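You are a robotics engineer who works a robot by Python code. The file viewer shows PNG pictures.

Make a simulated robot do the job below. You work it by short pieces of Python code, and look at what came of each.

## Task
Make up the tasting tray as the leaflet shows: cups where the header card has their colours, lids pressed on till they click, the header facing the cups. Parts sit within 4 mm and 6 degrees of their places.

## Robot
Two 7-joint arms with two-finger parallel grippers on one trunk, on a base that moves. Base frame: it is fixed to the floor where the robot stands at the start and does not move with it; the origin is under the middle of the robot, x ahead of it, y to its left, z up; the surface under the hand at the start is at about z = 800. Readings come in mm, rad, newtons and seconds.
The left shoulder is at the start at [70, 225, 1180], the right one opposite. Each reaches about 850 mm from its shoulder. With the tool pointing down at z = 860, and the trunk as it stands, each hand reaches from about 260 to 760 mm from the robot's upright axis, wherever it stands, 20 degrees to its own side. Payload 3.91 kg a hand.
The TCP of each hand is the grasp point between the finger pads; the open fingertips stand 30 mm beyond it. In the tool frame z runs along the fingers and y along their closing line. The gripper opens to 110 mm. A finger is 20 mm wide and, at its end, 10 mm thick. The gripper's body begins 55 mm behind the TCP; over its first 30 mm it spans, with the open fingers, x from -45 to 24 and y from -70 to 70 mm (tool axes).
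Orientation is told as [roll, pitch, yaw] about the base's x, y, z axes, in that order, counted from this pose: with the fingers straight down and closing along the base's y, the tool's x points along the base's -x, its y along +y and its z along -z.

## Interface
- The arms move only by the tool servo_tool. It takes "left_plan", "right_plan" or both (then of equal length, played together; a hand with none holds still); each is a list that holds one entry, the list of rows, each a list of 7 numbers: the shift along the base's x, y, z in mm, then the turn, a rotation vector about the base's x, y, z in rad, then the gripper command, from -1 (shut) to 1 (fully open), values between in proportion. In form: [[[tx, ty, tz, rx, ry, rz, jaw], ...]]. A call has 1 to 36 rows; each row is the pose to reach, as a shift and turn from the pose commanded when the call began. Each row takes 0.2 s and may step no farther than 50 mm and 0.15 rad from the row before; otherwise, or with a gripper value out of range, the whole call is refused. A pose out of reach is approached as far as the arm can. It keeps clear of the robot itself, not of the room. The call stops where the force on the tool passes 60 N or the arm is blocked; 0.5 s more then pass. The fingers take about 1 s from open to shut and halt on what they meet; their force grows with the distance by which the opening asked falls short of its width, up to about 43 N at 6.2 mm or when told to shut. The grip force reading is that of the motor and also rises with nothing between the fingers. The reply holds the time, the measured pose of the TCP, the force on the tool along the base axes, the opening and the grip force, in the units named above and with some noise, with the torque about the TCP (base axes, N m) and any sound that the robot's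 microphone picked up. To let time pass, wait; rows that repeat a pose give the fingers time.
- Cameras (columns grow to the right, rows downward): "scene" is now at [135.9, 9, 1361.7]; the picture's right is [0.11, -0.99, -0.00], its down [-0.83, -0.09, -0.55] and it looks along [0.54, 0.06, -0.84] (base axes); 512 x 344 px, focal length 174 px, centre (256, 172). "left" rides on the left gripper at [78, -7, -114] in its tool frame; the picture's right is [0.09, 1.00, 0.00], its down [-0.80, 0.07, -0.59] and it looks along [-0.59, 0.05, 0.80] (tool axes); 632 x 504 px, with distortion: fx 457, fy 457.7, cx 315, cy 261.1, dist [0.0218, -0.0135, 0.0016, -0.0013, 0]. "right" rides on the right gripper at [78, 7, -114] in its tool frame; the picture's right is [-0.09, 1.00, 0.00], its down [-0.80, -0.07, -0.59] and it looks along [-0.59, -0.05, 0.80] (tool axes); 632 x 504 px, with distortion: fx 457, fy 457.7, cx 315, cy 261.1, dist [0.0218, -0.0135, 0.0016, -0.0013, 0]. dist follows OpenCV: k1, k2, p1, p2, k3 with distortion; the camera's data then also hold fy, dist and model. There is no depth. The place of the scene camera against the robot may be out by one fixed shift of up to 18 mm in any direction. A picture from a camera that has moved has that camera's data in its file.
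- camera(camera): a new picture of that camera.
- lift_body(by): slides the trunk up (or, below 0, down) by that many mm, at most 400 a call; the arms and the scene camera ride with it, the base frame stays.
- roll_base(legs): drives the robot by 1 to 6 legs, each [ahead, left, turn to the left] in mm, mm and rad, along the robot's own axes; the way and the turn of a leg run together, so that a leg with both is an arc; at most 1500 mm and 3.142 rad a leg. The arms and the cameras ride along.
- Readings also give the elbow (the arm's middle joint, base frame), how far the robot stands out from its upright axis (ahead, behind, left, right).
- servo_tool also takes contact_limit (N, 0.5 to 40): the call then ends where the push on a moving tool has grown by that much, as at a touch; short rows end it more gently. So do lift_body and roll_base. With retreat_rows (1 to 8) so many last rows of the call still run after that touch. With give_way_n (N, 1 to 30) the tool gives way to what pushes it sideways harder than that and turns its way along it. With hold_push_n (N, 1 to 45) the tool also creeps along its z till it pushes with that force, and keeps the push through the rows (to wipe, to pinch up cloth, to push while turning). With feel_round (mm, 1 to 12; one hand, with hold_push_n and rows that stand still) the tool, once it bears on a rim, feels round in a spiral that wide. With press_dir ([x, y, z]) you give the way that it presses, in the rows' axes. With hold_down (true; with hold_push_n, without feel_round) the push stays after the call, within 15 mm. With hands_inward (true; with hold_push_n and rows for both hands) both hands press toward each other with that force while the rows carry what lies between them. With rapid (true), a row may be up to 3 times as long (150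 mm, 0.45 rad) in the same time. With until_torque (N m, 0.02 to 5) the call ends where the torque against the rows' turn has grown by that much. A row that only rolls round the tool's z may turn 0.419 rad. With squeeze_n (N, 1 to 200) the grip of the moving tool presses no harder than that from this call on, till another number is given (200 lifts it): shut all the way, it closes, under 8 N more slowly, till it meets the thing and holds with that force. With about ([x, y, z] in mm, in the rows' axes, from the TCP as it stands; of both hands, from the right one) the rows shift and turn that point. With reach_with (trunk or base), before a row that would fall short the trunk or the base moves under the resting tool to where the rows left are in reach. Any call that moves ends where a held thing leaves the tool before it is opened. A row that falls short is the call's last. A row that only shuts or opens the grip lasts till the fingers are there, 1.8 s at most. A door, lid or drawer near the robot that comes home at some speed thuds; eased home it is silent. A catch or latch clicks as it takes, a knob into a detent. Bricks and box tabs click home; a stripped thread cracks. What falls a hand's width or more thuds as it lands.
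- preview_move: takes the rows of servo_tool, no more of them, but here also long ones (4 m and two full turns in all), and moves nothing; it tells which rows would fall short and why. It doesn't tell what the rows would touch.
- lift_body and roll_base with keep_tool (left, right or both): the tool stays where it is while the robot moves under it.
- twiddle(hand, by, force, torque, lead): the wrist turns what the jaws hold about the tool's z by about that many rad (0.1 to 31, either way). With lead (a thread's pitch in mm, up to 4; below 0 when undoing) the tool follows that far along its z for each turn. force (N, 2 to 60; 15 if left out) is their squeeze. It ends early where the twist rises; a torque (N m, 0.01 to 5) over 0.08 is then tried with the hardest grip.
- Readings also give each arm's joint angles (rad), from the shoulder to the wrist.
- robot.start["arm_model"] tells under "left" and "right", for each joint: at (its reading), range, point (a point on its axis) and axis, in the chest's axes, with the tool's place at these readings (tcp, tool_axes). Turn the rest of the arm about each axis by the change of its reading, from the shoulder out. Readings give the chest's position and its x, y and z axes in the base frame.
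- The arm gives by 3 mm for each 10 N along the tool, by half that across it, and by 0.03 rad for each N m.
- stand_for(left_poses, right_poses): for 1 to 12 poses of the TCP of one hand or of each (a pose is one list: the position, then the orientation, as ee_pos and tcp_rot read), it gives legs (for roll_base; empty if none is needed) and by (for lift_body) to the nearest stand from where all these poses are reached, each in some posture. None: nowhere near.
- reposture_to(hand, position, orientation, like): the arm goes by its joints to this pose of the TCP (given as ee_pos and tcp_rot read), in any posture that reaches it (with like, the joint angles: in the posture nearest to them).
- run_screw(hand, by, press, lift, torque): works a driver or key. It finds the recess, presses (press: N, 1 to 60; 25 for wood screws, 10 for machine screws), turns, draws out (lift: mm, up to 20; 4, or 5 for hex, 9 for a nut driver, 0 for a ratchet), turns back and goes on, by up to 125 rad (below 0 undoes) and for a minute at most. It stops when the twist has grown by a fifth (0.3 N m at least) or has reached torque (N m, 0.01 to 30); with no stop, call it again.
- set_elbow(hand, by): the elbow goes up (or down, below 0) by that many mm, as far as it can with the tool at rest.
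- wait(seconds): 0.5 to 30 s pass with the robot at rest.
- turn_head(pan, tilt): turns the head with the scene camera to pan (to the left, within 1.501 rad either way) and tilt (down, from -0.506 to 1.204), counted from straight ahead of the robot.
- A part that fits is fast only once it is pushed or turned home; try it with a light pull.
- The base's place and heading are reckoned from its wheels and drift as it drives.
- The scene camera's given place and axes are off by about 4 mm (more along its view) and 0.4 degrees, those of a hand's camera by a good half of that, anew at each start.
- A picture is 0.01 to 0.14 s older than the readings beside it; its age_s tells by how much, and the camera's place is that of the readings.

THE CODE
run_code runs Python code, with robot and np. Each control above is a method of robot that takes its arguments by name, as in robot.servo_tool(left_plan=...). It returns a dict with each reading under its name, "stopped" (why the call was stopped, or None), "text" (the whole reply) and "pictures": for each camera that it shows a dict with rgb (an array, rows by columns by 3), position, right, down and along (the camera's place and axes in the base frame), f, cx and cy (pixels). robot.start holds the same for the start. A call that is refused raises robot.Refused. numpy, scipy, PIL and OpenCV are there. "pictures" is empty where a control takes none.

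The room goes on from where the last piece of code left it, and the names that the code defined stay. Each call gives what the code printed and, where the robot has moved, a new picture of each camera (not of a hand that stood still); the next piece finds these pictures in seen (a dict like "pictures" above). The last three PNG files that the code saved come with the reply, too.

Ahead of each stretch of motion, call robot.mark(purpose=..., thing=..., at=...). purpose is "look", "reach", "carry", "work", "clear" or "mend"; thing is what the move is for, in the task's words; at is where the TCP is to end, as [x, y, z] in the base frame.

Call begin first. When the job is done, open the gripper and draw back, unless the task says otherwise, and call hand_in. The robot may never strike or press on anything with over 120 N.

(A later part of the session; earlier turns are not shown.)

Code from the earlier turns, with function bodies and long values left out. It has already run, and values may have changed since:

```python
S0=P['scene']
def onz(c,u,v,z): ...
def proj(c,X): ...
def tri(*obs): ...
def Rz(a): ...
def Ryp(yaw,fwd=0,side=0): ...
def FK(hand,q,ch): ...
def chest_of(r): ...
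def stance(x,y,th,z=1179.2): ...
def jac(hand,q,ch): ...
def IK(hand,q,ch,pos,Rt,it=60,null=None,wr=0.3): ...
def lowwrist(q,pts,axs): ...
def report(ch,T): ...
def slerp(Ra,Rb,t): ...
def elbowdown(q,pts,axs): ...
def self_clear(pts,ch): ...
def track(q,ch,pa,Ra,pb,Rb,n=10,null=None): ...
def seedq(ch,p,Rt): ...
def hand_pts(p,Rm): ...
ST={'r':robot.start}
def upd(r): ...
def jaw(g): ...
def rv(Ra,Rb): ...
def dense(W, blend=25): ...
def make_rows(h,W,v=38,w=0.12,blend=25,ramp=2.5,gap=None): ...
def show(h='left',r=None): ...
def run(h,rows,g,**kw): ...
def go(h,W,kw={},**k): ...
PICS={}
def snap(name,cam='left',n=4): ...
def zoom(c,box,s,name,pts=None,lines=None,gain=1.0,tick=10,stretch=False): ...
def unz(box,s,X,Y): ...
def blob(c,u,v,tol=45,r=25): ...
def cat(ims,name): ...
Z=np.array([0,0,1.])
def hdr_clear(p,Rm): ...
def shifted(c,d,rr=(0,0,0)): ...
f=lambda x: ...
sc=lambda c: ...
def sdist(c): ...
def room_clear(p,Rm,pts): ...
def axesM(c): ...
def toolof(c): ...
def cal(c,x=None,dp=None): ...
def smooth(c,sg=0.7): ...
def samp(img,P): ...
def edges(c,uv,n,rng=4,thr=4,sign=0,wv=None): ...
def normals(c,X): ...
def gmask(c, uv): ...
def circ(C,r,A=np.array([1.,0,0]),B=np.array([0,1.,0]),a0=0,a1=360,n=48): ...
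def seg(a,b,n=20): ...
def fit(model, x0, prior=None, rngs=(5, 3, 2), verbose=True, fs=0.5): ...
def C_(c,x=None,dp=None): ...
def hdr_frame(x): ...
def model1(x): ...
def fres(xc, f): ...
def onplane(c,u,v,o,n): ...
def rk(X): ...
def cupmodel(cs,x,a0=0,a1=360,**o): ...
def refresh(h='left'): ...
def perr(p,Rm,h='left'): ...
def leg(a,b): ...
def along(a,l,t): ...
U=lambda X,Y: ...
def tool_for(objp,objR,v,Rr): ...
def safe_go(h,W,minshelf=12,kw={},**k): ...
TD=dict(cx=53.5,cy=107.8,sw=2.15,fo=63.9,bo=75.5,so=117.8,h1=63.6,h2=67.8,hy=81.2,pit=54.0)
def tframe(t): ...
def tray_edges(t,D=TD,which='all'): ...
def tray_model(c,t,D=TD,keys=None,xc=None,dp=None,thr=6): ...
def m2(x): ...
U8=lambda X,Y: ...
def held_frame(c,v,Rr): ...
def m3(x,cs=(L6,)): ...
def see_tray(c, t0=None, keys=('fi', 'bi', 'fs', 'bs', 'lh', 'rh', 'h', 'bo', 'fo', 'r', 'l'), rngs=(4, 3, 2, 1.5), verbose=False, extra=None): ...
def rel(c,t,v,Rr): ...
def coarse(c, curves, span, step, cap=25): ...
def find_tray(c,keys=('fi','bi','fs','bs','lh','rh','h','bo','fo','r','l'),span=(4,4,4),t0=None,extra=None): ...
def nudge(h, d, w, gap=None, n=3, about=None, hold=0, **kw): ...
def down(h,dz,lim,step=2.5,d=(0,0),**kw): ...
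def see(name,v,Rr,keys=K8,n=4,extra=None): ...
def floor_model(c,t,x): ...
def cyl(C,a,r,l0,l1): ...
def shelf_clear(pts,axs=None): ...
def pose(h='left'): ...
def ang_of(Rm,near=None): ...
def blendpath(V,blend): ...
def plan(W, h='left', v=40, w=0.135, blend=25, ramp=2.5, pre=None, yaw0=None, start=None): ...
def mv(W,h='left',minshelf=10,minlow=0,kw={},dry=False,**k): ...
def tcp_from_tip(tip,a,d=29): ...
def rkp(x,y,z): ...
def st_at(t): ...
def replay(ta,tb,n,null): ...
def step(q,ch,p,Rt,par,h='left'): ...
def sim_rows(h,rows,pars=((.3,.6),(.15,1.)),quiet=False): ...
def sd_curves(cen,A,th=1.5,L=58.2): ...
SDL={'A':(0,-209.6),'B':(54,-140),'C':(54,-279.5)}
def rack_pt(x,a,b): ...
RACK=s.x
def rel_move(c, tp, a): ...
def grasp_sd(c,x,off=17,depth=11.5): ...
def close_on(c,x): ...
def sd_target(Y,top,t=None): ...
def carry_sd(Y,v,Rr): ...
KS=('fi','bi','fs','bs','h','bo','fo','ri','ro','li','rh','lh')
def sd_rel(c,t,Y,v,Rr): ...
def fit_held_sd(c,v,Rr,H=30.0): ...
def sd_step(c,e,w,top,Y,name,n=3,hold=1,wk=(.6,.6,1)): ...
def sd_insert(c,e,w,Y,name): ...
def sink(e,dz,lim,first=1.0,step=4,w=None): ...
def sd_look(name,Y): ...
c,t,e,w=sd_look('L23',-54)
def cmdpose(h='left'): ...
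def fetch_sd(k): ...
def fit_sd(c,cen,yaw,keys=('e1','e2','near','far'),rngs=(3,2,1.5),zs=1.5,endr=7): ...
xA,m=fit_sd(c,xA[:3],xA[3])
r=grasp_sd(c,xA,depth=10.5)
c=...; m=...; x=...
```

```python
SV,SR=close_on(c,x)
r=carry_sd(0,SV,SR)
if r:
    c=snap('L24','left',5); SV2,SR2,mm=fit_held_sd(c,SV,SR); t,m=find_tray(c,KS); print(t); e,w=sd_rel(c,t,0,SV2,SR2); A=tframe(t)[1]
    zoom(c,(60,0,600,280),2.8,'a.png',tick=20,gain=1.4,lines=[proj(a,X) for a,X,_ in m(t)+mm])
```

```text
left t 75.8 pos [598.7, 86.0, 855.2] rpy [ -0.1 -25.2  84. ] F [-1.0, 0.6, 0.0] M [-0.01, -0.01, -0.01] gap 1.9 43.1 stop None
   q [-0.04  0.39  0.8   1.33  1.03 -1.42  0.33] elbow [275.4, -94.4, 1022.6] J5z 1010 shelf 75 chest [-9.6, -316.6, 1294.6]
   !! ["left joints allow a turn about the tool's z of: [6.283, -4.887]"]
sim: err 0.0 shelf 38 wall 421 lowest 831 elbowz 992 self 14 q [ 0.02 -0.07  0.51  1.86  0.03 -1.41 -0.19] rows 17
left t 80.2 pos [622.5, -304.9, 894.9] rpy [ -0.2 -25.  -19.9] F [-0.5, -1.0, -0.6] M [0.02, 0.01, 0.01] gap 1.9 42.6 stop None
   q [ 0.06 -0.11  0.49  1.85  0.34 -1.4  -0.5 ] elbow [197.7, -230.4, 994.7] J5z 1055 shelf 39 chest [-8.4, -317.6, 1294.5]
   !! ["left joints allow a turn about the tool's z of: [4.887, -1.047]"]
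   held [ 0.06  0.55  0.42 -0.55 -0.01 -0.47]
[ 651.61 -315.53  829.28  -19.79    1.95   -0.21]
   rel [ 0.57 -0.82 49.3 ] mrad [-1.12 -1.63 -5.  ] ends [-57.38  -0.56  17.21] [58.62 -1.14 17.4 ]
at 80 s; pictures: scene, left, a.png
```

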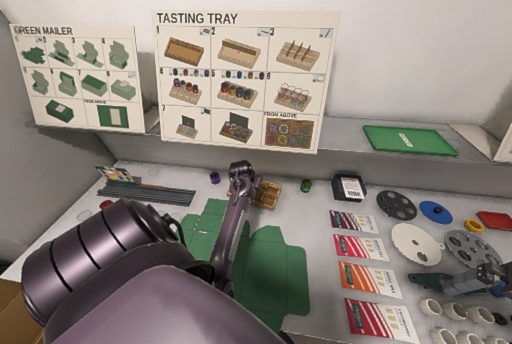

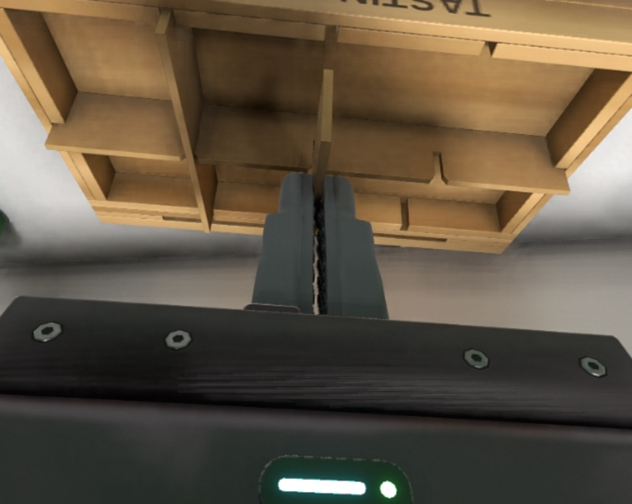

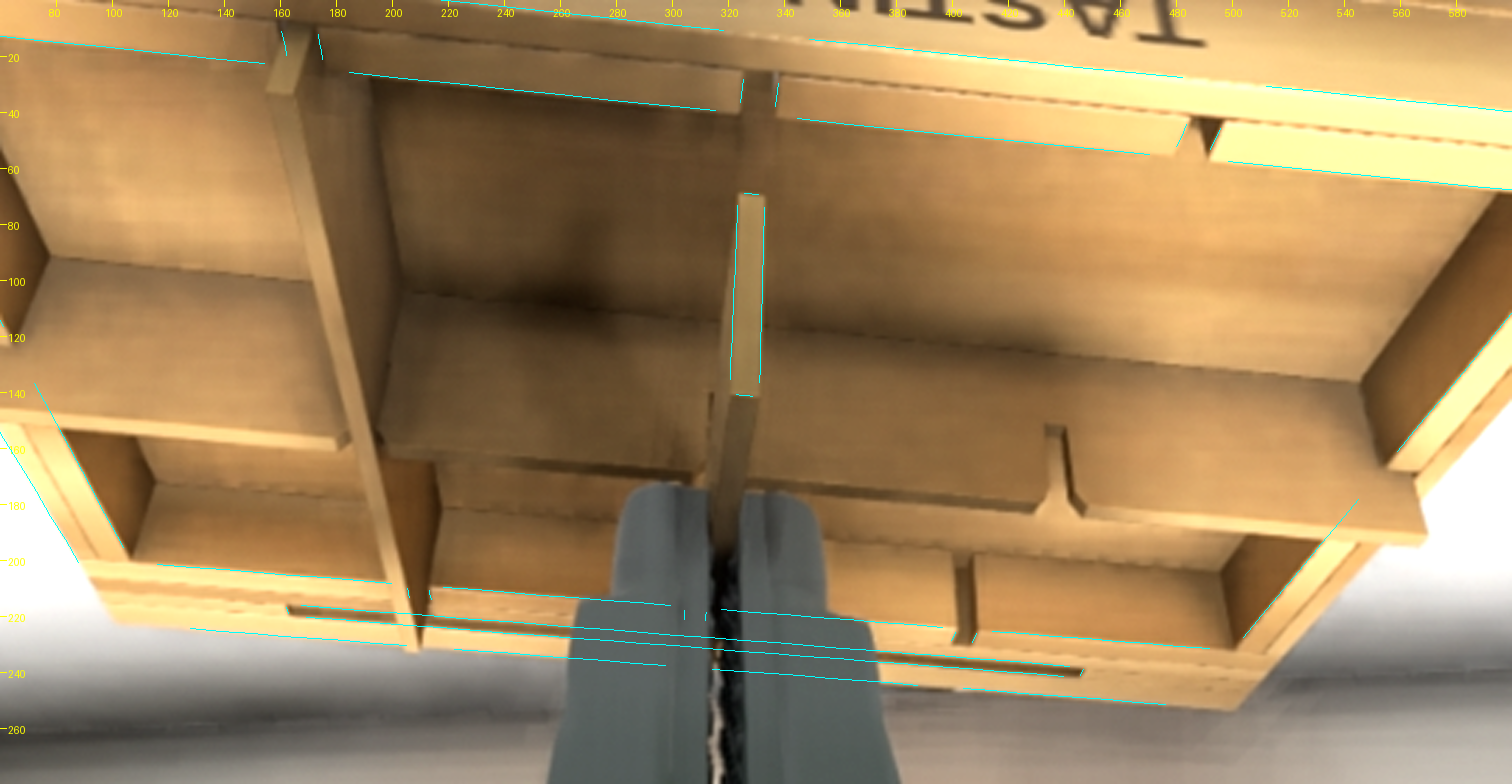

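```python
r=sink(e-[0.5,0.6,0],e[2]-34.5,6,first=3,w=[0,0,-w[2]/1000]); c,t,e,w=sd_look('L25',0)
if not r['stopped'] and abs(e[1])<.45:
    r=sink(e*[.5,1,0],e[2]-9.5,7,first=1.5); c,t,e,w=sd_look('L26',0)
```

```text
left t 81.7 pos [622.7, -303.9, 883.6] rpy [ -0.2 -25.  -19.4] F [0.1, 0.9, 0.2] M [0.03, -0.02, -0.01] gap 1.9 42.8 stop None
   q [ 0.06 -0.13  0.51  1.82  0.33 -1.36 -0.5 ] elbow [193.6, -232.5, 994.2] J5z 1045 shelf 49 chest [-8.3, -317.5, 1294.5]
   !! ["left joints allow a turn about the tool's z of: [4.887, -0.698]"]
   tray [ 653.18 -315.63  829.06  -19.72    1.04   -0.31]
   rel [ 0.38  1.46 37.19] mrad [-1.69 -1.06  3.34] ends [-57.59   1.21   5.13] [58.41  1.6   5.25]
at 82 s; pictures: scene, left
```

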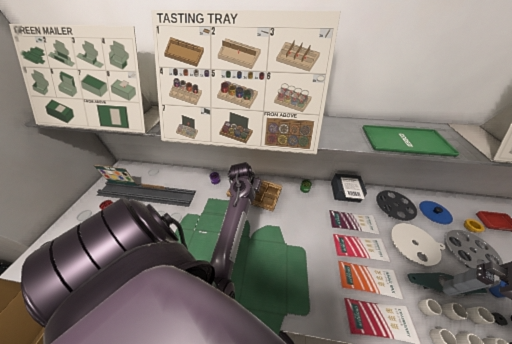

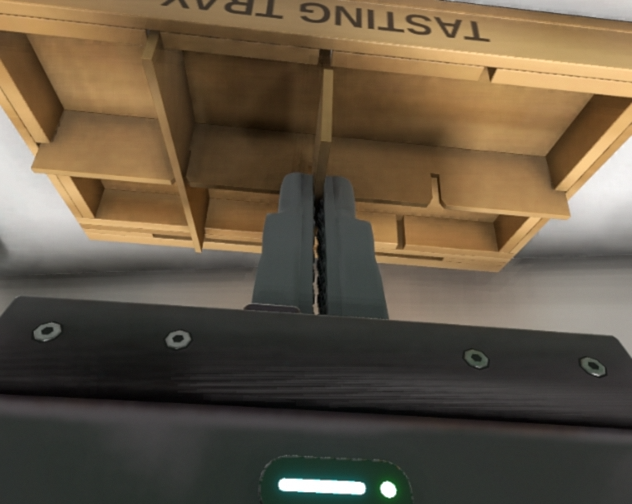

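```python
def sd_home(c,t,e,w,Y,name):
    for i in range(4):
        ends=[e[1]+s*58*w[2]/1000 for s in(-1,1)]
        if max(np.abs(ends))<.5 and e[2]<35 or e[2]<30:
            r=sink(e*[.3,.5,0],e[2]-9.5,7,first=1.5); c,t,e,w=sd_look(name+'h%d'%i,Y)
            if e[2]<14: break
        else:
            r=nudge('left',A@[-e[0]*.6,-e[1],min(33.0-e[2],-0.8)],[0,0,-w[2]*.6],about=toolof(c)[1]@SV2,n=2,hold=1); c,t,e,w=sd_look(name+'n%d'%i,Y)
    return c,t,e,w
c,t,e,w=sd_home(c,t,e,w,0,'sdA')
```

```text
left t 82.6 pos [621.7, -303.6, 879.2] rpy [ -0.3 -25.2 -19.4] F [0.0, 0.4, 0.7] M [-0.01, -0.08, -0.02] gap 1.9 42.5 stop None
   q [ 0.05 -0.14  0.52  1.82  0.33 -1.34 -0.51] elbow [194.6, -235.3, 997.0] J5z 1041 shelf 55 chest [-8.5, -317.6, 1294.5]
   !! ["left joints allow a turn about the tool's z of: [4.887, -0.524]"]
   tray [ 651.62 -316.38  828.61  -19.7     0.8     0.85]
   rel [-0.3   0.65 32.71] mrad [-1.59 -2.66  3.26] ends [-58.22   0.41   0.55] [57.78  0.78  0.86]
left t 83.2 pos [620.9, -305.7, 877.0] rpy [ -0.3 -24.9 -19.7] F [0.8, 0.5, -0.2] M [0.02, -0.01, 0.07] gap 1.9 42.3 stop None
   q [ 0.06 -0.15  0.51  1.81  0.37 -1.34 -0.56] elbow [192.1, -238.6, 999.9] J5z 1041 shelf 56 chest [-8.3, -317.5, 1294.8]
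   !! ["left joints allow a turn about the tool's z of: [4.887, -0.349]"]
   tray [ 652.41 -316.16  828.89  -19.65   -0.65   -0.46]
   rel [-0.84 -0.39 31.19] mrad [-2.02 -0.43 -3.92] ends [-58.83  -0.23  -0.84] [57.17 -0.69 -0.79]
left t 83.9 pos [620.9, -303.8, 876.5] rpy [ -0.1 -25.  -19.7] F [0.2, 0.3, 0.1] M [0.0, 0.01, 0.0] gap 1.9 43.0 stop None
   q [ 0.06 -0.15  0.51  1.81  0.37 -1.34 -0.56] elbow [192.1, -238.6, 999.9] J5z 1040 shelf 57 chest [-8.4, -317.5, 1294.8]
   !! ["left joints allow a turn about the tool's z of: [4.887, -0.349]"]
   tray [ 651.92 -315.7   828.57  -19.8    -0.57    0.32]
   rel [-0.03 -0.56 30.28] mrad [-0.91 -1.53 -3.04] ends [-57.98  -0.42  -1.81] [58.02 -0.77 -1.63]
left t 84.6 pos [621.7, -303.9, 875.1] rpy [ -0.2 -24.9 -19.8] F [-0.7, 0.2, 0.5] M [0.0, 0.01, -0.01] gap 1.9 43.2 stop None
   q [ 0.07 -0.15  0.52  1.8   0.36 -1.34 -0.56] elbow [189.8, -241.7, 999.5] J5z 1040 shelf 57 chest [-8.5, -317.6, 1294.8]
   !! ["left joints allow a turn about the tool's z of: [4.887, -0.349]"]
   tray [ 651.98 -315.99  830.02  -19.62    0.32   -1.14]
   rel [ 0.03 -0.15 29.01] mrad [-2.33  0.24 -4.63] ends [-57.98   0.04  -2.97] [58.02 -0.5  -3.  ]
at 85 s; pictures: scene, left
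```

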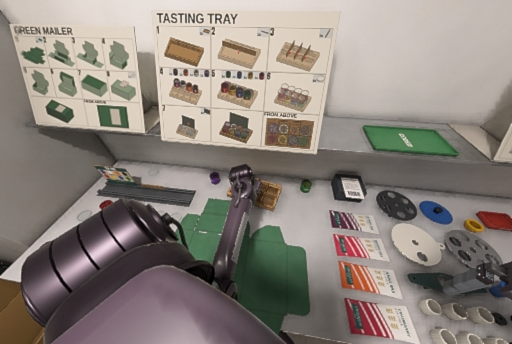

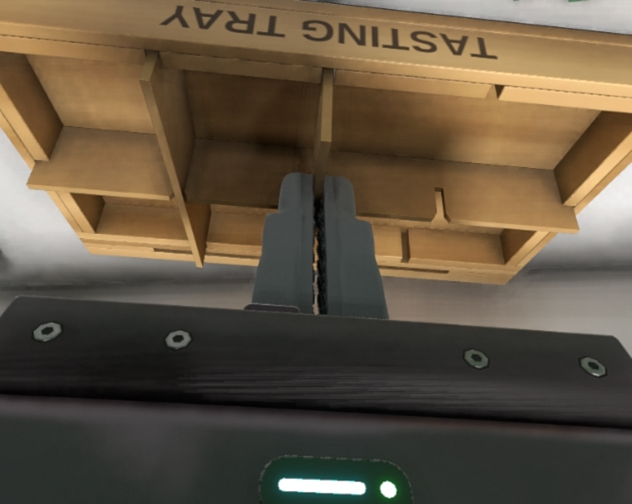

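```python
r=sink(e*0,e[2]-9.5,7,first=2.5); c,t,e,w=sd_look('L27',0)
if e[2]<14:
    TRAY=np.array([652.0,-316.0,829.1,-19.7]); c,xB=fetch_sd('B')
```

```text
left t 86.3 pos [621.6, -304.3, 859.6] rpy [ -0.1 -25.  -19.5] F [0.6, 0.9, 5.3] M [0.05, 0.08, -0.03] gap 1.9 42.6 stop None
   q [ 0.07 -0.17  0.55  1.76  0.34 -1.29 -0.56] elbow [189.2, -245.5, 999.0] J5z 1026 shelf 74 chest [-10.1, -317.5, 1293.9]
   !! ["left joints allow a turn about the tool's z of: [4.887, 0.0]"]
   tray [ 652.75 -317.07  829.67  -19.75    0.02   -0.45]
   rel [-1.15  0.25 12.76] mrad [-0.74 -1.84  2.59] ends [-59.09   0.07 -19.35] [ 56.91   0.37 -19.14]
sim: err 0.0 shelf 38 wall 348 lowest 828 elbowz 992 self -9 q [ 0.06  0.61  0.9   1.06  0.59 -1.39  0.61] rows 20
left t 92.7 pos [662.8, 151.1, 881.9] rpy [  0.1 -24.8  83.7] F [0.3, -0.1, 0.1] M [0.02, -0.02, 0.01] gap 19.8 0.0 stop None
   q [ 0.21  0.61  0.92  0.95  0.88 -1.28  0.27] elbow [358.0, -89.7, 1063.1] J5z 1045 shelf 45 chest [-7.8, -316.4, 1294.8]
   !! ["left joints allow a turn about the tool's z of: [5.934, -4.887]"]
n [26, 25, 3, 3] 
rms [0.13 0.13 0.11 0.08]
[663.18 180.28 837.07] [663.61 182.59 837.66  -6.13]
at 93 s; pictures: scene, left, a.png
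```

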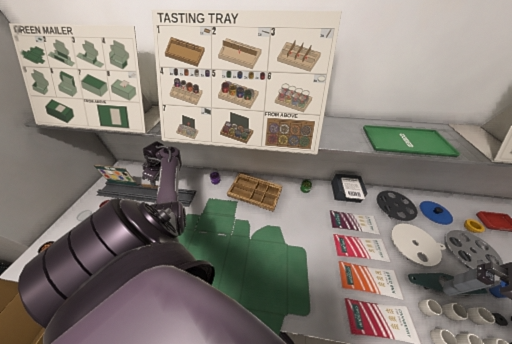

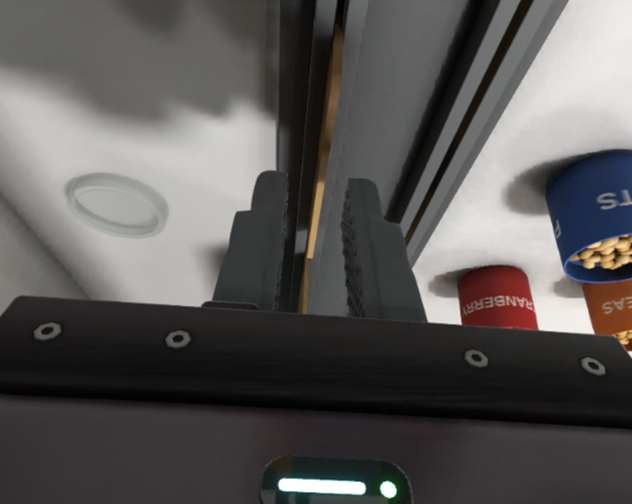

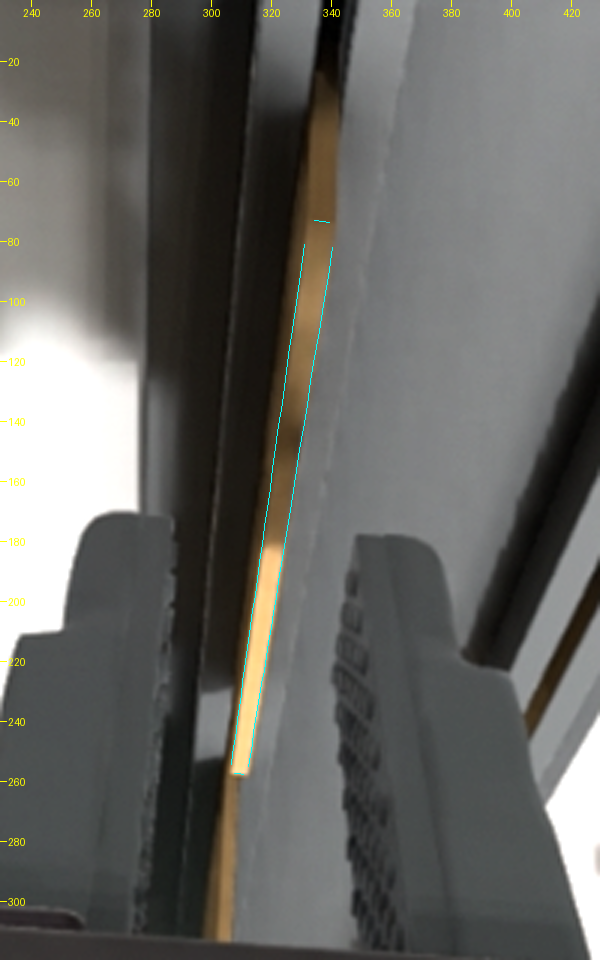

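```python
r=grasp_sd(c,xB,depth=10.5)
c=snap('sdB2'); b=coarse(c,list(sd_curves(xB[:3],Rz(np.radians(xB[3]))).values()),(3,0,0),(.3,.5,1)); x,m=fit_sd(c,xB[:3]+b[1:],xB[3]); p,Rm=toolof(c); v=Rm.T@(x[:3]-p); print(x,v,ang_of(Rm))
zoom(c,(230,0,430,320),2,'b.png',tick=20,gain=1.6,lines=[proj(a,X) for a,X,_ in m(x)])
if abs(v[0]+20.5)<3 and abs(v[1])<3 and abs(v[2]-28)<3:
    SV,SR=close_on(c,x)
    tp,tR=tool_for(*sd_target(54,50),SV,SR); p,Rm=pose(); a=ang_of(tR)
    robot.mark(purpose="carry", thing="short divider", at=[float(q) for q in tp-Z*38])
    r=mv([(p+Z*42,None),([625,-50,900],(35,25)),(tp,a)],blend=[14,100],minshelf=15,minlow=820)
    if r:
        c=snap('L28','left',5); SV2,SR2,mm=fit_held_sd(c,SV,SR); t,m=find_tray(c,KS); print(t); e,w=sd_rel(c,t,54,SV2,SR2); A=tframe(t)[1]
        zoom(c,(0,0,560,280),2.6,'a.png',tick=20,gain=1.4,lines=[proj(a,X) for a,X,_ in m(t)+mm])
```

```text
sim: err 0.0 shelf 49 wall 349 lowest 823 elbowz 1059 self 137 q [ 0.18  0.58  0.94  0.92  0.74 -1.24  0.42] rows 4
left t 94.0 pos [657.5, 152.4, 853.5] rpy [  0.2 -24.8  83.7] F [0.6, 0.1, -0.7] M [-0.02, -0.05, -0.01] gap 17.1 0.1 stop None
   q [ 0.23  0.58  0.96  0.91  0.83 -1.2   0.29] elbow [354.5, -100.4, 1062.0] J5z 1025 shelf 67 chest [-7.9, -316.4, 1294.8]
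   !! ["left joints allow a turn about the tool's z of: [5.934, -4.712]"]
n [22, 24, 3, 3] 
rms [0.51 0.12 0.19 0.07]
[663.07 182.02 838.57  -6.09] [-20.45  -2.76  27.13] [83.81 24.96  0.02]
left t 95.1 pos [659.8, 151.5, 854.3] rpy [  0.1 -25.   84. ] F [0.8, 0.3, -0.9] M [-0.04, -0.04, -0.04] gap 1.8 43.2 stop None
   q [ 0.24  0.59  0.96  0.89  0.83 -1.2   0.3 ] elbow [358.9, -98.9, 1064.1] J5z 1025 shelf 67 chest [-7.7, -316.4, 1294.8]
   !! ["left joints allow a turn about the tool's z of: [5.934, -4.712]"]
sim: err 0.0 shelf 30 wall 349 lowest 831 elbowz 994 self 6 q [ 0.11 -0.11  0.71  1.81  0.03 -1.42 -0.4 ] rows 17
left t 99.7 pos [642.5, -255.9, 894.1] rpy [ -0.1 -24.9 -19.4] F [1.0, 0.2, -0.8] M [-0.04, 0.03, -0.01] gap 1.8 43.2 stop None
   q [ 0.14 -0.13  0.69  1.81  0.26 -1.41 -0.61] elbow [211.0, -244.6, 1000.4] J5z 1053 shelf 36 chest [-9.2, -317.2, 1294.1]
   !! ["left joints allow a turn about the tool's z of: [4.887, -1.396]"]
   held [ 0.04  0.41 -0.03  1.07 -0.01 -1.23]
[ 653.36 -316.32  828.24  -19.86    0.56   -0.62]
   rel [ 0.99 -0.47 49.33] mrad [0.16 1.1  3.89] ends [-57.05  -0.69  17.39] [58.95 -0.24 17.26]
at 100 s; pictures: scene, left, b.png, a.png
```

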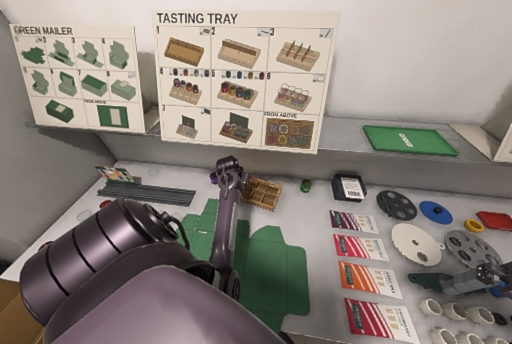

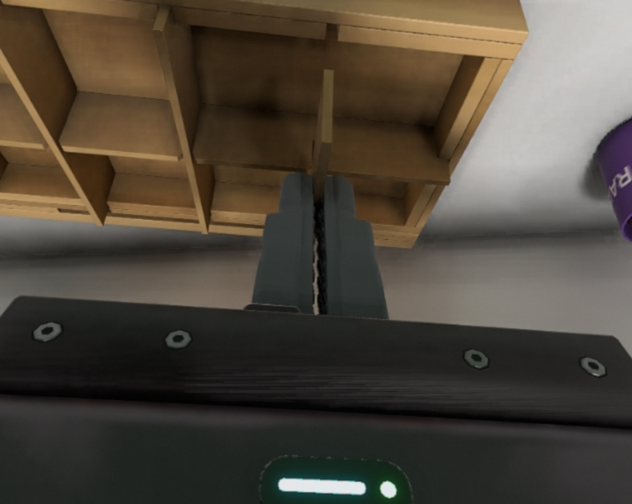

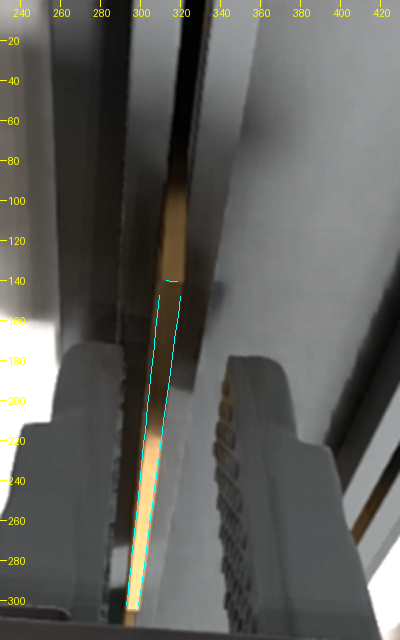

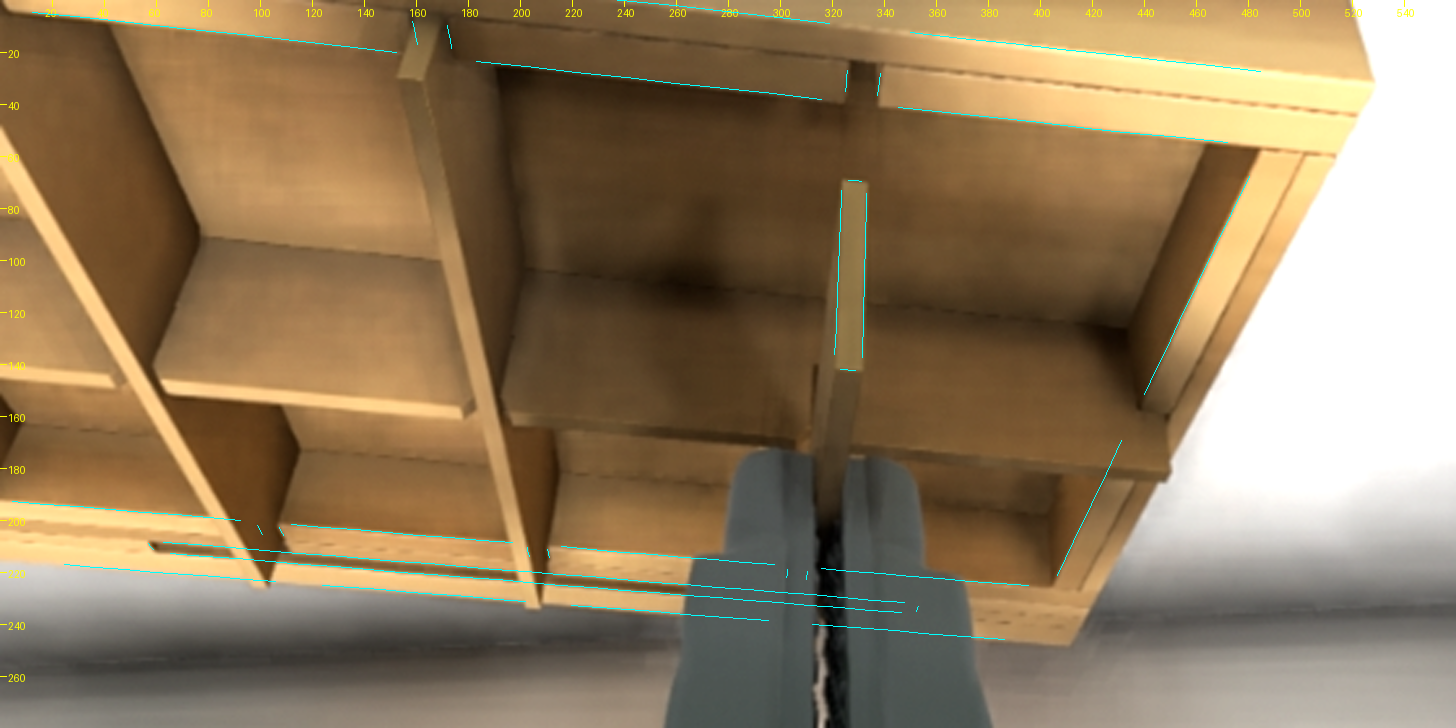

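```python
def sd_home(c,t,e,w,Y,name):
    for i in range(4):
        ends=[e[1]+s*58*w[2]/1000 for s in(-1,1)]; free=ST['r']['left_force'][2]<2
        if (max(np.abs(ends))<.5 and e[2]<36) or (e[2]<31 and free):
            r=sink(e*[.3,.5,0],e[2]-9.5,7,first=1.5); c,t,e,w=sd_look(name+'h%d'%i,Y)
            if e[2]<14: break
        else:
            r=nudge('left',A@[-e[0]*.6,-e[1],min(30.8-e[2],-1.0)],[0,0,-w[2]*.3],about=toolof(c)[1]@SV2,n=3,hold=1); c,t,e,w=sd_look(name+'n%d'%i,Y)
    return c,t,e,w
r=sink(e*[.8,.5,0],e[2]-33,6,first=3); c,t,e,w=sd_look('L29',54)
c,t,e,w=sd_home(c,t,e,w,54,'sdB')
```

```text
left t 101.3 pos [639.8, -254.7, 878.6] rpy [  0.  -24.9 -19.4] F [0.6, 0.3, 0.7] M [0.03, -0.01, -0.02] gap 1.8 42.7 stop None
   q [ 0.14 -0.15  0.72  1.78  0.24 -1.37 -0.62] elbow [206.5, -250.0, 1002.5] J5z 1041 shelf 52 chest [-9.3, -317.2, 1294.1]
   !! ["left joints allow a turn about the tool's z of: [4.887, -0.524]"]
   tray [ 652.11 -317.08  828.57  -19.76    0.26   -0.67]
   rel [-1.94  0.41 33.83] mrad [-0.26  0.79  4.33] ends [-59.97   0.15   1.87] [56.03  0.65  1.78]
left t 102.2 pos [641.5, -255.2, 875.4] rpy [  0.1 -24.8 -19.5] F [-1.3, 0.1, 0.0] M [0.04, 0.0, -0.02] gap 1.8 43.3 stop None
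   q [ 0.14 -0.15  0.72  1.77  0.24 -1.36 -0.62] elbow [209.6, -254.4, 1003.7] J5z 1039 shelf 53 chest [-9.3, -317.0, 1294.1]
   !! ["left joints allow a turn about the tool's z of: [4.887, -0.524]"]
   tray [ 651.26 -315.87  829.08  -19.85    1.38   -0.66]
   rel [-0.46 -0.43 30.34] mrad [0.47 2.23 4.14] ends [-58.53  -0.66  -1.53] [57.47 -0.18 -1.79]
left t 104.0 pos [642.1, -254.7, 857.8] rpy [ -0.1 -24.9 -19.5] F [0.8, -1.5, 3.8] M [-0.02, 0.07, -0.04] gap 1.8 43.2 stop None
   q [ 0.15 -0.17  0.75  1.72  0.21 -1.31 -0.63] elbow [208.4, -258.5, 1001.2] J5z 1025 shelf 70 chest [-9.2, -318.2, 1295.0]
   !! ["left joints allow a turn about the tool's z of: [4.887, -0.175]"]
   tray [ 653.95 -316.67  829.23  -19.9     0.8    -0.57]
   rel [ 0.08  0.33 12.52] mrad [1.06 0.02 5.13] ends [-57.92   0.07 -19.48] [ 58.08   0.66 -19.48]
at 104 s; pictures: scene, left
```

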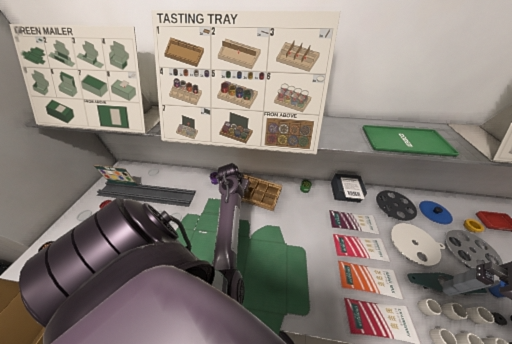

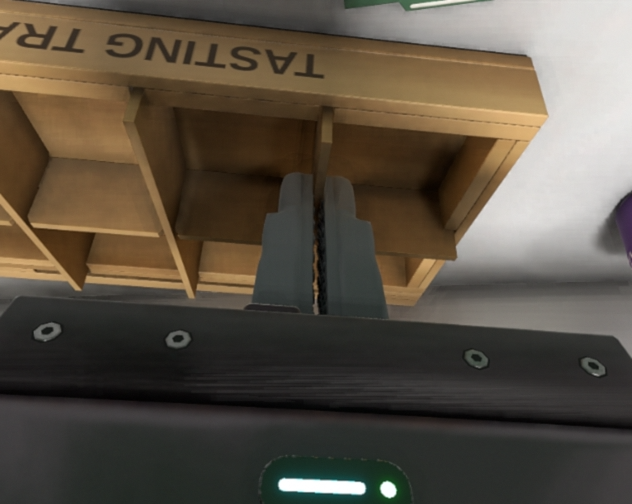

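```python
def cup_curves(c,x,ro=None,H=None,rb=None):
    # x: centre of the rim; silhouette parts only
    ro=CUP['ro'] if ro is None else ro; H=CUP['H'] if H is None else H; rb=CUP['rb'] if rb is None else rb
    d=np.array(x[:3])-c['position']; az=np.degrees(np.arctan2(d[1],d[0])); dh=np.hypot(*d[:2]); half=np.degrees(np.arccos(np.clip(ro/dh,-1,1)))
    far=circ(x[:3],ro,a0=az-(180-half)+8,a1=az+(180-half)-8,n=40); bot=circ([x[0],x[1],x[2]-H],rb,a0=az+180-half+12,a1=az+180+half-12,n=24)
    sides=[seg(np.array(x[:3])+[ro*np.cos(a),ro*np.sin(a),-5],np.array(x[:3])+[rb*np.cos(a),rb*np.sin(a),5-H],10) for a in np.radians([az+180-half,az+180+half])]
    return far,bot,sides
CUP=dict(ro=24.3,H=45,rb=24)
cs=[PICS[k] for k in('L0','L2','L3','L5')]
def mc(x):
    out=[]
    for i,c in enumerate(cs):
        cc=C_(c,dp=np.r_[x[6+3*i:9+3*i],0,0,0]); far,bot,sides=cup_curves(cal(c),x[:3],x[3],x[4],x[5]); k=dict(thr=8,wv=None)
        out+=[(cc,far,k),(cc,bot,k)]+[(cc,s,k) for s in sides]
    return out
xc=fit(mc,np.r_[556.3,320,847.8,24.4,46,24,np.zeros(12)],prior=lambda x:x[6:]/.8*.5,rngs=(4,3,2,1.5)); print(xc)
cat([zoom(cs[2],(0,35,200,230),4,None,gain=1.3,lines=[proj(a,X) for a,X,_ in mc(xc) if a['src'] is cs[2]]),zoom(cs[3],(60,110,210,250),5,None,gain=1.3,lines=[proj(a,X) for a,X,_ in mc(xc) if a['src'] is cs[3]])],'a.png')
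cat([zoom(PICS['L6'],(178,0,292,95),7,None,stretch=[1,99]),zoom(PICS['sdA2'],(450,75,632,215),4.6,None,stretch=[15,97])],'b.png')
```

```text
n [40, 24, 10, 10, 40, 6, 8, 7, 29, 17, 6, 8, 40, 12, 7, 8] 
rms [0.28 0.18 0.34 0.58 0.36 0.14 0.76 0.67 0.36 0.46 0.7  0.8  0.39 0.42 0.66 0.76]
[556.33 318.95 849.24  23.35  42.44  24.35   0.13  -0.78   0.09  -0.05  -0.22  -0.42  -0.1    0.45  -0.05   0.01   0.59   0.36]
at 104 s; pictures: a.png, b.png
```

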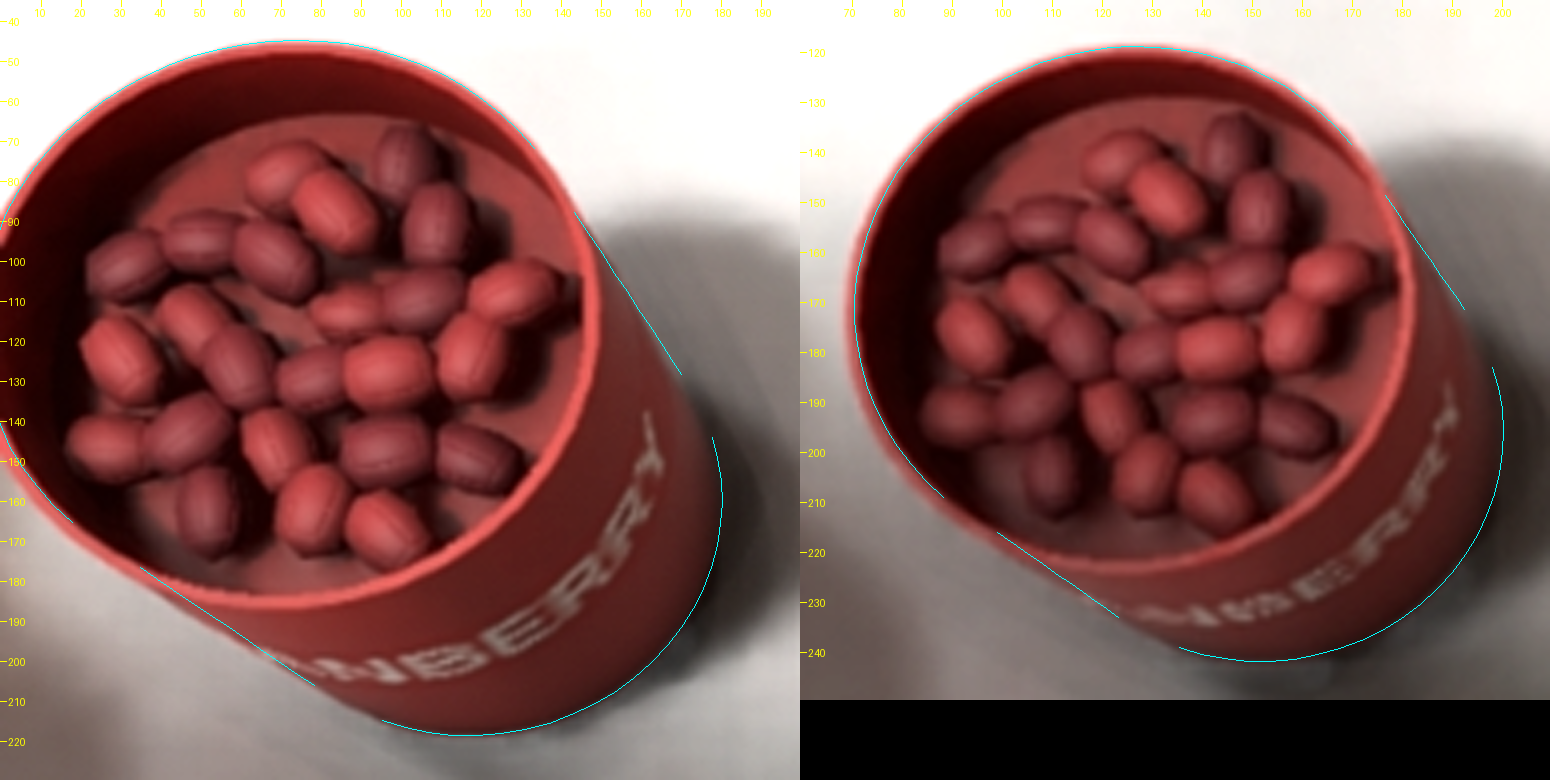

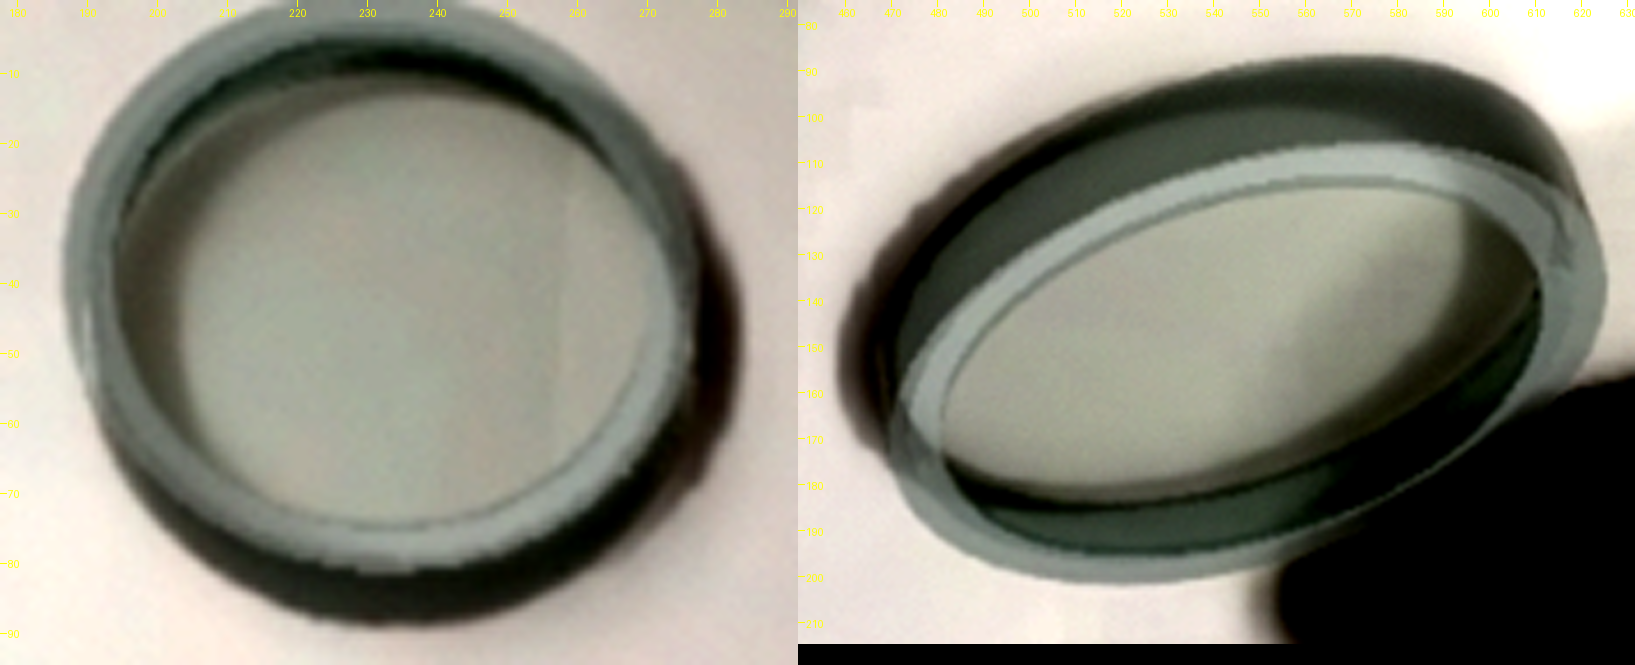

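```python
def mc(x):
    out=[]
    for i,c in enumerate(cs):
        cc=C_(c,dp=np.r_[x[6+3*i:9+3*i],0,0,0]); far,bot,sides=cup_curves(cal(c),x[:3],x[3],x[4],x[5]); src=c
        if 'red' not in c:
            a=c['rgb'].astype(float); q=(a[...,0]-a[...,1])/(a[...,0]+a[...,1]+10)*300; c['red']=dict(c,rgb=np.stack([q]*3,-1)); c['red'].pop('sm0.7',None); c['red'].pop('sm1.0',None)
        cc['src']=c['red']; k=dict(thr=8)
        out+=[(cc,far,k),(cc,bot,k)]+[(cc,s,k) for s in sides]
    return out
xc=fit(mc,np.r_[556.3,320,847.8,24.,45,24,np.zeros(12)],prior=lambda x:x[6:]/.8*.5,rngs=(4,3,2,1.5)); print(xc)
def lid_curves(c,x,ro,ri,H):
    d=np.array(x[:3])-c['position']; az=np.degrees(np.arctan2(d[1],d[0])); dh=np.hypot(*d[:2]); half=np.degrees(np.arccos(np.clip(ro/dh,-1,1)))
    return [circ(x[:3],ro,a0=az-(180-half)+10,a1=az+(180-half)-10,n=40),circ(x[:3],ro,a0=az+180-half+15,a1=az+180+half-15,n=24),circ([x[0],x[1],x[2]-H],ro,a0=az+180-half+15,a1=az+180+half-15,n=24),circ(x[:3],ri,a0=az-70,a1=az+70,n=24)]
ls=[PICS[k] for k in('L16','L17','sdA','sdA2')]
X0,_=tri((cal(ls[0]),569,201.5),(cal(ls[1]),574,261),(cal(ls[2]),541,101),(cal(ls[3]),547,153)); print(X0,_)
def ml(x):
    out=[]
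    for i,c in enumerate(ls):
        cc=C_(c,dp=np.r_[x[6+3*i:9+3*i],0,0,0]); out+=[(cc,X,dict(thr=3)) for X in lid_curves(cal(c),x[:3],*x[3:6])]
    return out
xl=fit(ml,np.r_[X0,25.5,22.5,9,np.zeros(12)],prior=lambda x:x[6:]/.8*.5,rngs=(5,3,2,1.5)); print(xl)
cat([zoom(ls[2],(450,20,632,165),4.4,None,stretch=[15,97],lines=[proj(a,X) for a,X,_ in ml(xl) if a['src'] is ls[2]]),zoom(ls[3],(450,75,632,215),4.4,None,stretch=[15,97],lines=[proj(a,X) for a,X,_ in ml(xl) if a['src'] is ls[3]])],'b.png')
```

```text
n [40, 24, 10, 10, 40, 6, 8, 10, 29, 24, 3, 8, 40, 24, 9, 10] 
rms [0.18 0.17 0.23 0.4  0.24 0.1  0.85 0.52 0.54 0.42 0.9  0.54 0.36 0.3  0.82 0.68]
[556.64 318.36 848.74  23.41  41.41  23.84   0.43  -1.19   0.34  -0.35  -0.03  -1.06  -0.14   0.24   0.12   0.05   0.57   0.22]
[512.19  97.65 808.06] [array([0.8, 0.6]), array([ 2.8, -1.7]), array([-2.3, -1.7]), array([-2.4,  3.6])]
n [39, 23, 20, 24, 33, 22, 20, 17, 29, 9, 7, 11, 39, 24, 21, 24] 
rms [0.31 0.19 0.22 0.58 0.26 0.43 0.2  0.52 0.72 1.01 0.81 0.73 0.27 0.2  0.13 0.38]
[513.91  96.74 810.26  26.23  21.92   8.99  -0.46  -0.04   0.51  -0.18   0.33  -0.9    4.19  -3.76   4.99  -0.19   0.71  -1.  ]
at 104 s; pictures: b.png
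```

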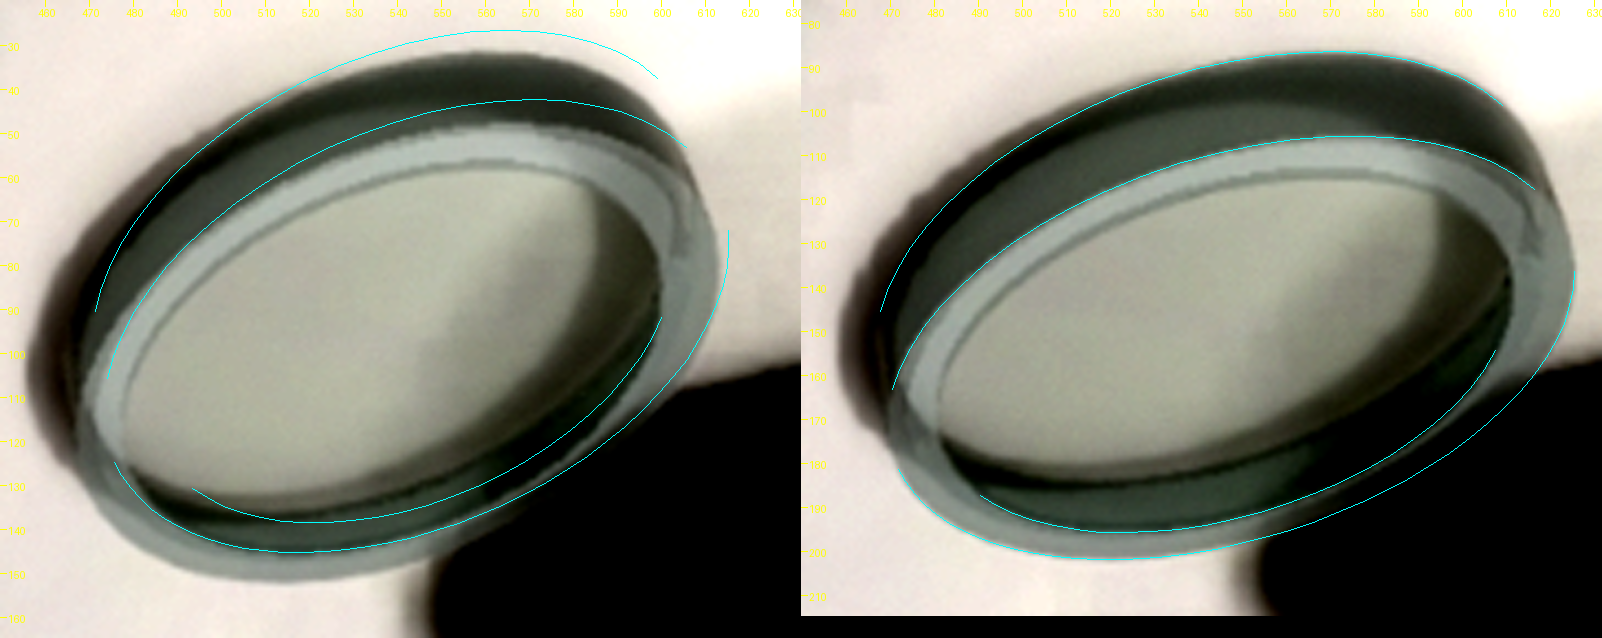

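```python
def old2new(X): return np.array([624.5,326.5,0])+Rz(np.radians(-6.12+7.5))@(np.array(X)-[638.42,314.39,0])
s0=sc(S0); U0=lambda X,Y:unz((120,90),8,X,Y)
CUPS={k:old2new(onz(s0,*U0(*v),847)) for k,v in dict(red=(548,476),blue=(766,530),white=(931,678),orange=(493,627),yellow=(408,752),black=(160,796)).items()}
LIDS={k:old2new(onz(s0,*U0(*v),811)) for k,v in dict(L=(357,557),far=(847,222),a=(1016,620),b=(1168,650),c=(718,830),d=(975,930),e=(685,1042),f=(865,1092)).items()}
print('check red',old2new([556.5,319.3,848]),CUPS['red'],'lid a',LIDS['a'])
s6=sc(PICS['S6']); CUPS['purple']=onz(s6,*unz((200,140),11,160,388),847); CUPS['green']=np.array([685.06,-569.98,847]); 
CUPS['purple']=(CUPS['purple']+old2new(onz(s0,909/3-.33,378/3-.33,847)))/2
S=np.array([188,-190,0])
for D in(CUPS,LIDS):
    for k,v in D.items(): print(k,v.round(0),'d %.0f az %.0f'%(np.hypot(*(v-S)[:2]),np.degrees(np.arctan2(*(v-S)[1::-1]))))
c=PICS['L23']; t,_=find_tray(c,KS); o,A=tframe(t); cc=C_(c,dp=np.r_[0,0,0,t[4:6],0])
print('tray height',fit(lambda x:[(cc,o+seg([-TD['fo'],-110,-x[0]],[-TD['fo'],20,-x[0]],40)@A.T,dict(thr=5))],[26.],rngs=(8,3)),t)
TRAY=np.array([652.6,-316.5,829.0,-19.82])
CELL=dict(purple=(27,81),white=(27,27),orange=(27,-27),black=(27,-81),red=(-27,81),yellow=(-27,27),blue=(-27,-27),green=(-27,-81))
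```

```text
check red [542.49 329.44 848.  ] [540.46 324.99 847.  ] lid a [511.92  97.14 811.  ]
red [540. 325. 847.] d 624 az 56
blue [522. 214. 847.] d 524 az 50
white [453. 123. 847.] d 410 az 50
orange [454. 319. 847.] d 574 az 62
yellow [388. 331. 847.] d 558 az 69
black [355. 423. 847.] d 636 az 75
purple [ 728. -111.  847.] d 546 az 8
green [ 685. -570.  847.] d 626 az -37
L [507. 422. 811.] d 690 az 62
far [778. 241. 811.] d 731 az 36
a [512.  97. 811.] d 433 az 42
b [504.  24. 811.] d 382 az 34
c [387. 206. 811.] d 443 az 63
d [356.  89. 811.] d 326 az 59
e [295. 194. 811.] d 398 az 74
f [285. 119. 811.] d 324 az 73
n [40] 
rms [0.9]
tray height [26.39] [ 652.45 -315.96  828.88  -19.71    0.97   -0.23]
at 104 s; pictures: none, as the robot has not moved
```

```python
CUP=dict(ro=23.7,H=44.4,rb=23.7); TAU=28
def cup_tcp(top,yaw,tau=TAU,depth=9.5,ahead=6.0):
    # the pad's lowest corner lies 'depth' under the rim and 'ahead' short of the cup's axis
    Rm=Ryp(yaw,tau); f=Rz(np.radians(yaw))[:,0]; corner=np.array(top,float)-f*ahead-Z*depth
    return corner-Rm@[10,0,29]
def fit_cup(c,top,span=(7,7,0),zs=1.2,show_=None,usebot=True,rngs=(3,2,1.5)):
    top=np.array(top,float)
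    def cv(x):
        far,bot,sides=cup_curves(cal(c),x); return [far]+([bot] if usebot else [])+sides+[circ(x[:3],CUP['ro']-.9,n=40)]
    if max(span)>0: top=top+coarse(c,cv(top),span,(.6,.6,1),cap=12)[1:]
    m=lambda x:[(C_(c),X,dict(thr=3)) for X in cv(x)[:-1]]
    x=fit(m,top,prior=lambda x:[(x[2]-top[2])/zs],rngs=rngs,verbose=False); p,Rm=toolof(c)
    if show_:
        uv=proj(cal(c),x)[0]; zoom(c,(uv[0]-170,0,uv[0]+170,320),show_,'a.png',tick=20,gain=1.5,lines=[proj(a,X) for a,X,_ in m(x)])
    print('   cup',x,'in tool',Rm.T@(x-p)); return x
def approach_cup(k,yaw,vias,back=45,pre=None,gap=68,tau=TAU,**kw):
    g=cup_tcp(CUPS[k],yaw,tau); a=(yaw,tau); pp=g-Ryp(*a)[:,2]*back; p,Rm=cmdpose()
    robot.mark(purpose="reach", thing=k+" cup", at=[float(x) for x in g])
    W=[(p+Z*kw.pop('lift',26),None)]+vias+[(pp,a,gap)]
    r=mv(W,pre=pre,blend=[12]+[90]*len(vias),start=(p,Rm),**kw)
    if r:
        c=snap('pre_'+k); x=fit_cup(c,CUPS[k],show_=2.5); return c,x
    return None,None
c,x=approach_cup('purple',25,[],pre=[14,14],lift=34)
```

```text
sim: err 0.0 shelf 24 wall 569 lowest 826 elbowz 996 self -6 q [ 0.1   0.23  0.59  1.61  0.59 -1.36 -0.05] rows 11
left t 108.1 pos [699.2, -124.2, 904.5] rpy [  0.  -28.1  24.6] F [-0.6, -0.3, 0.0] M [0.01, 0.0, 0.01] gap 67.9 0.1 stop None
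   q [ 0.14  0.19  0.61  1.59  0.74 -1.32 -0.23] elbow [274.8, -179.9, 1006.1] J5z 1058 shelf 25 chest [-9.0, -315.9, 1295.3]
   !! ["left joints allow a turn about the tool's z of: [5.585, -5.411]"]
   cup [ 724.7  -112.2   848.66] in tool [ 0.91  0.61 63.37]
at 108 s; pictures: scene, left, a.png
```

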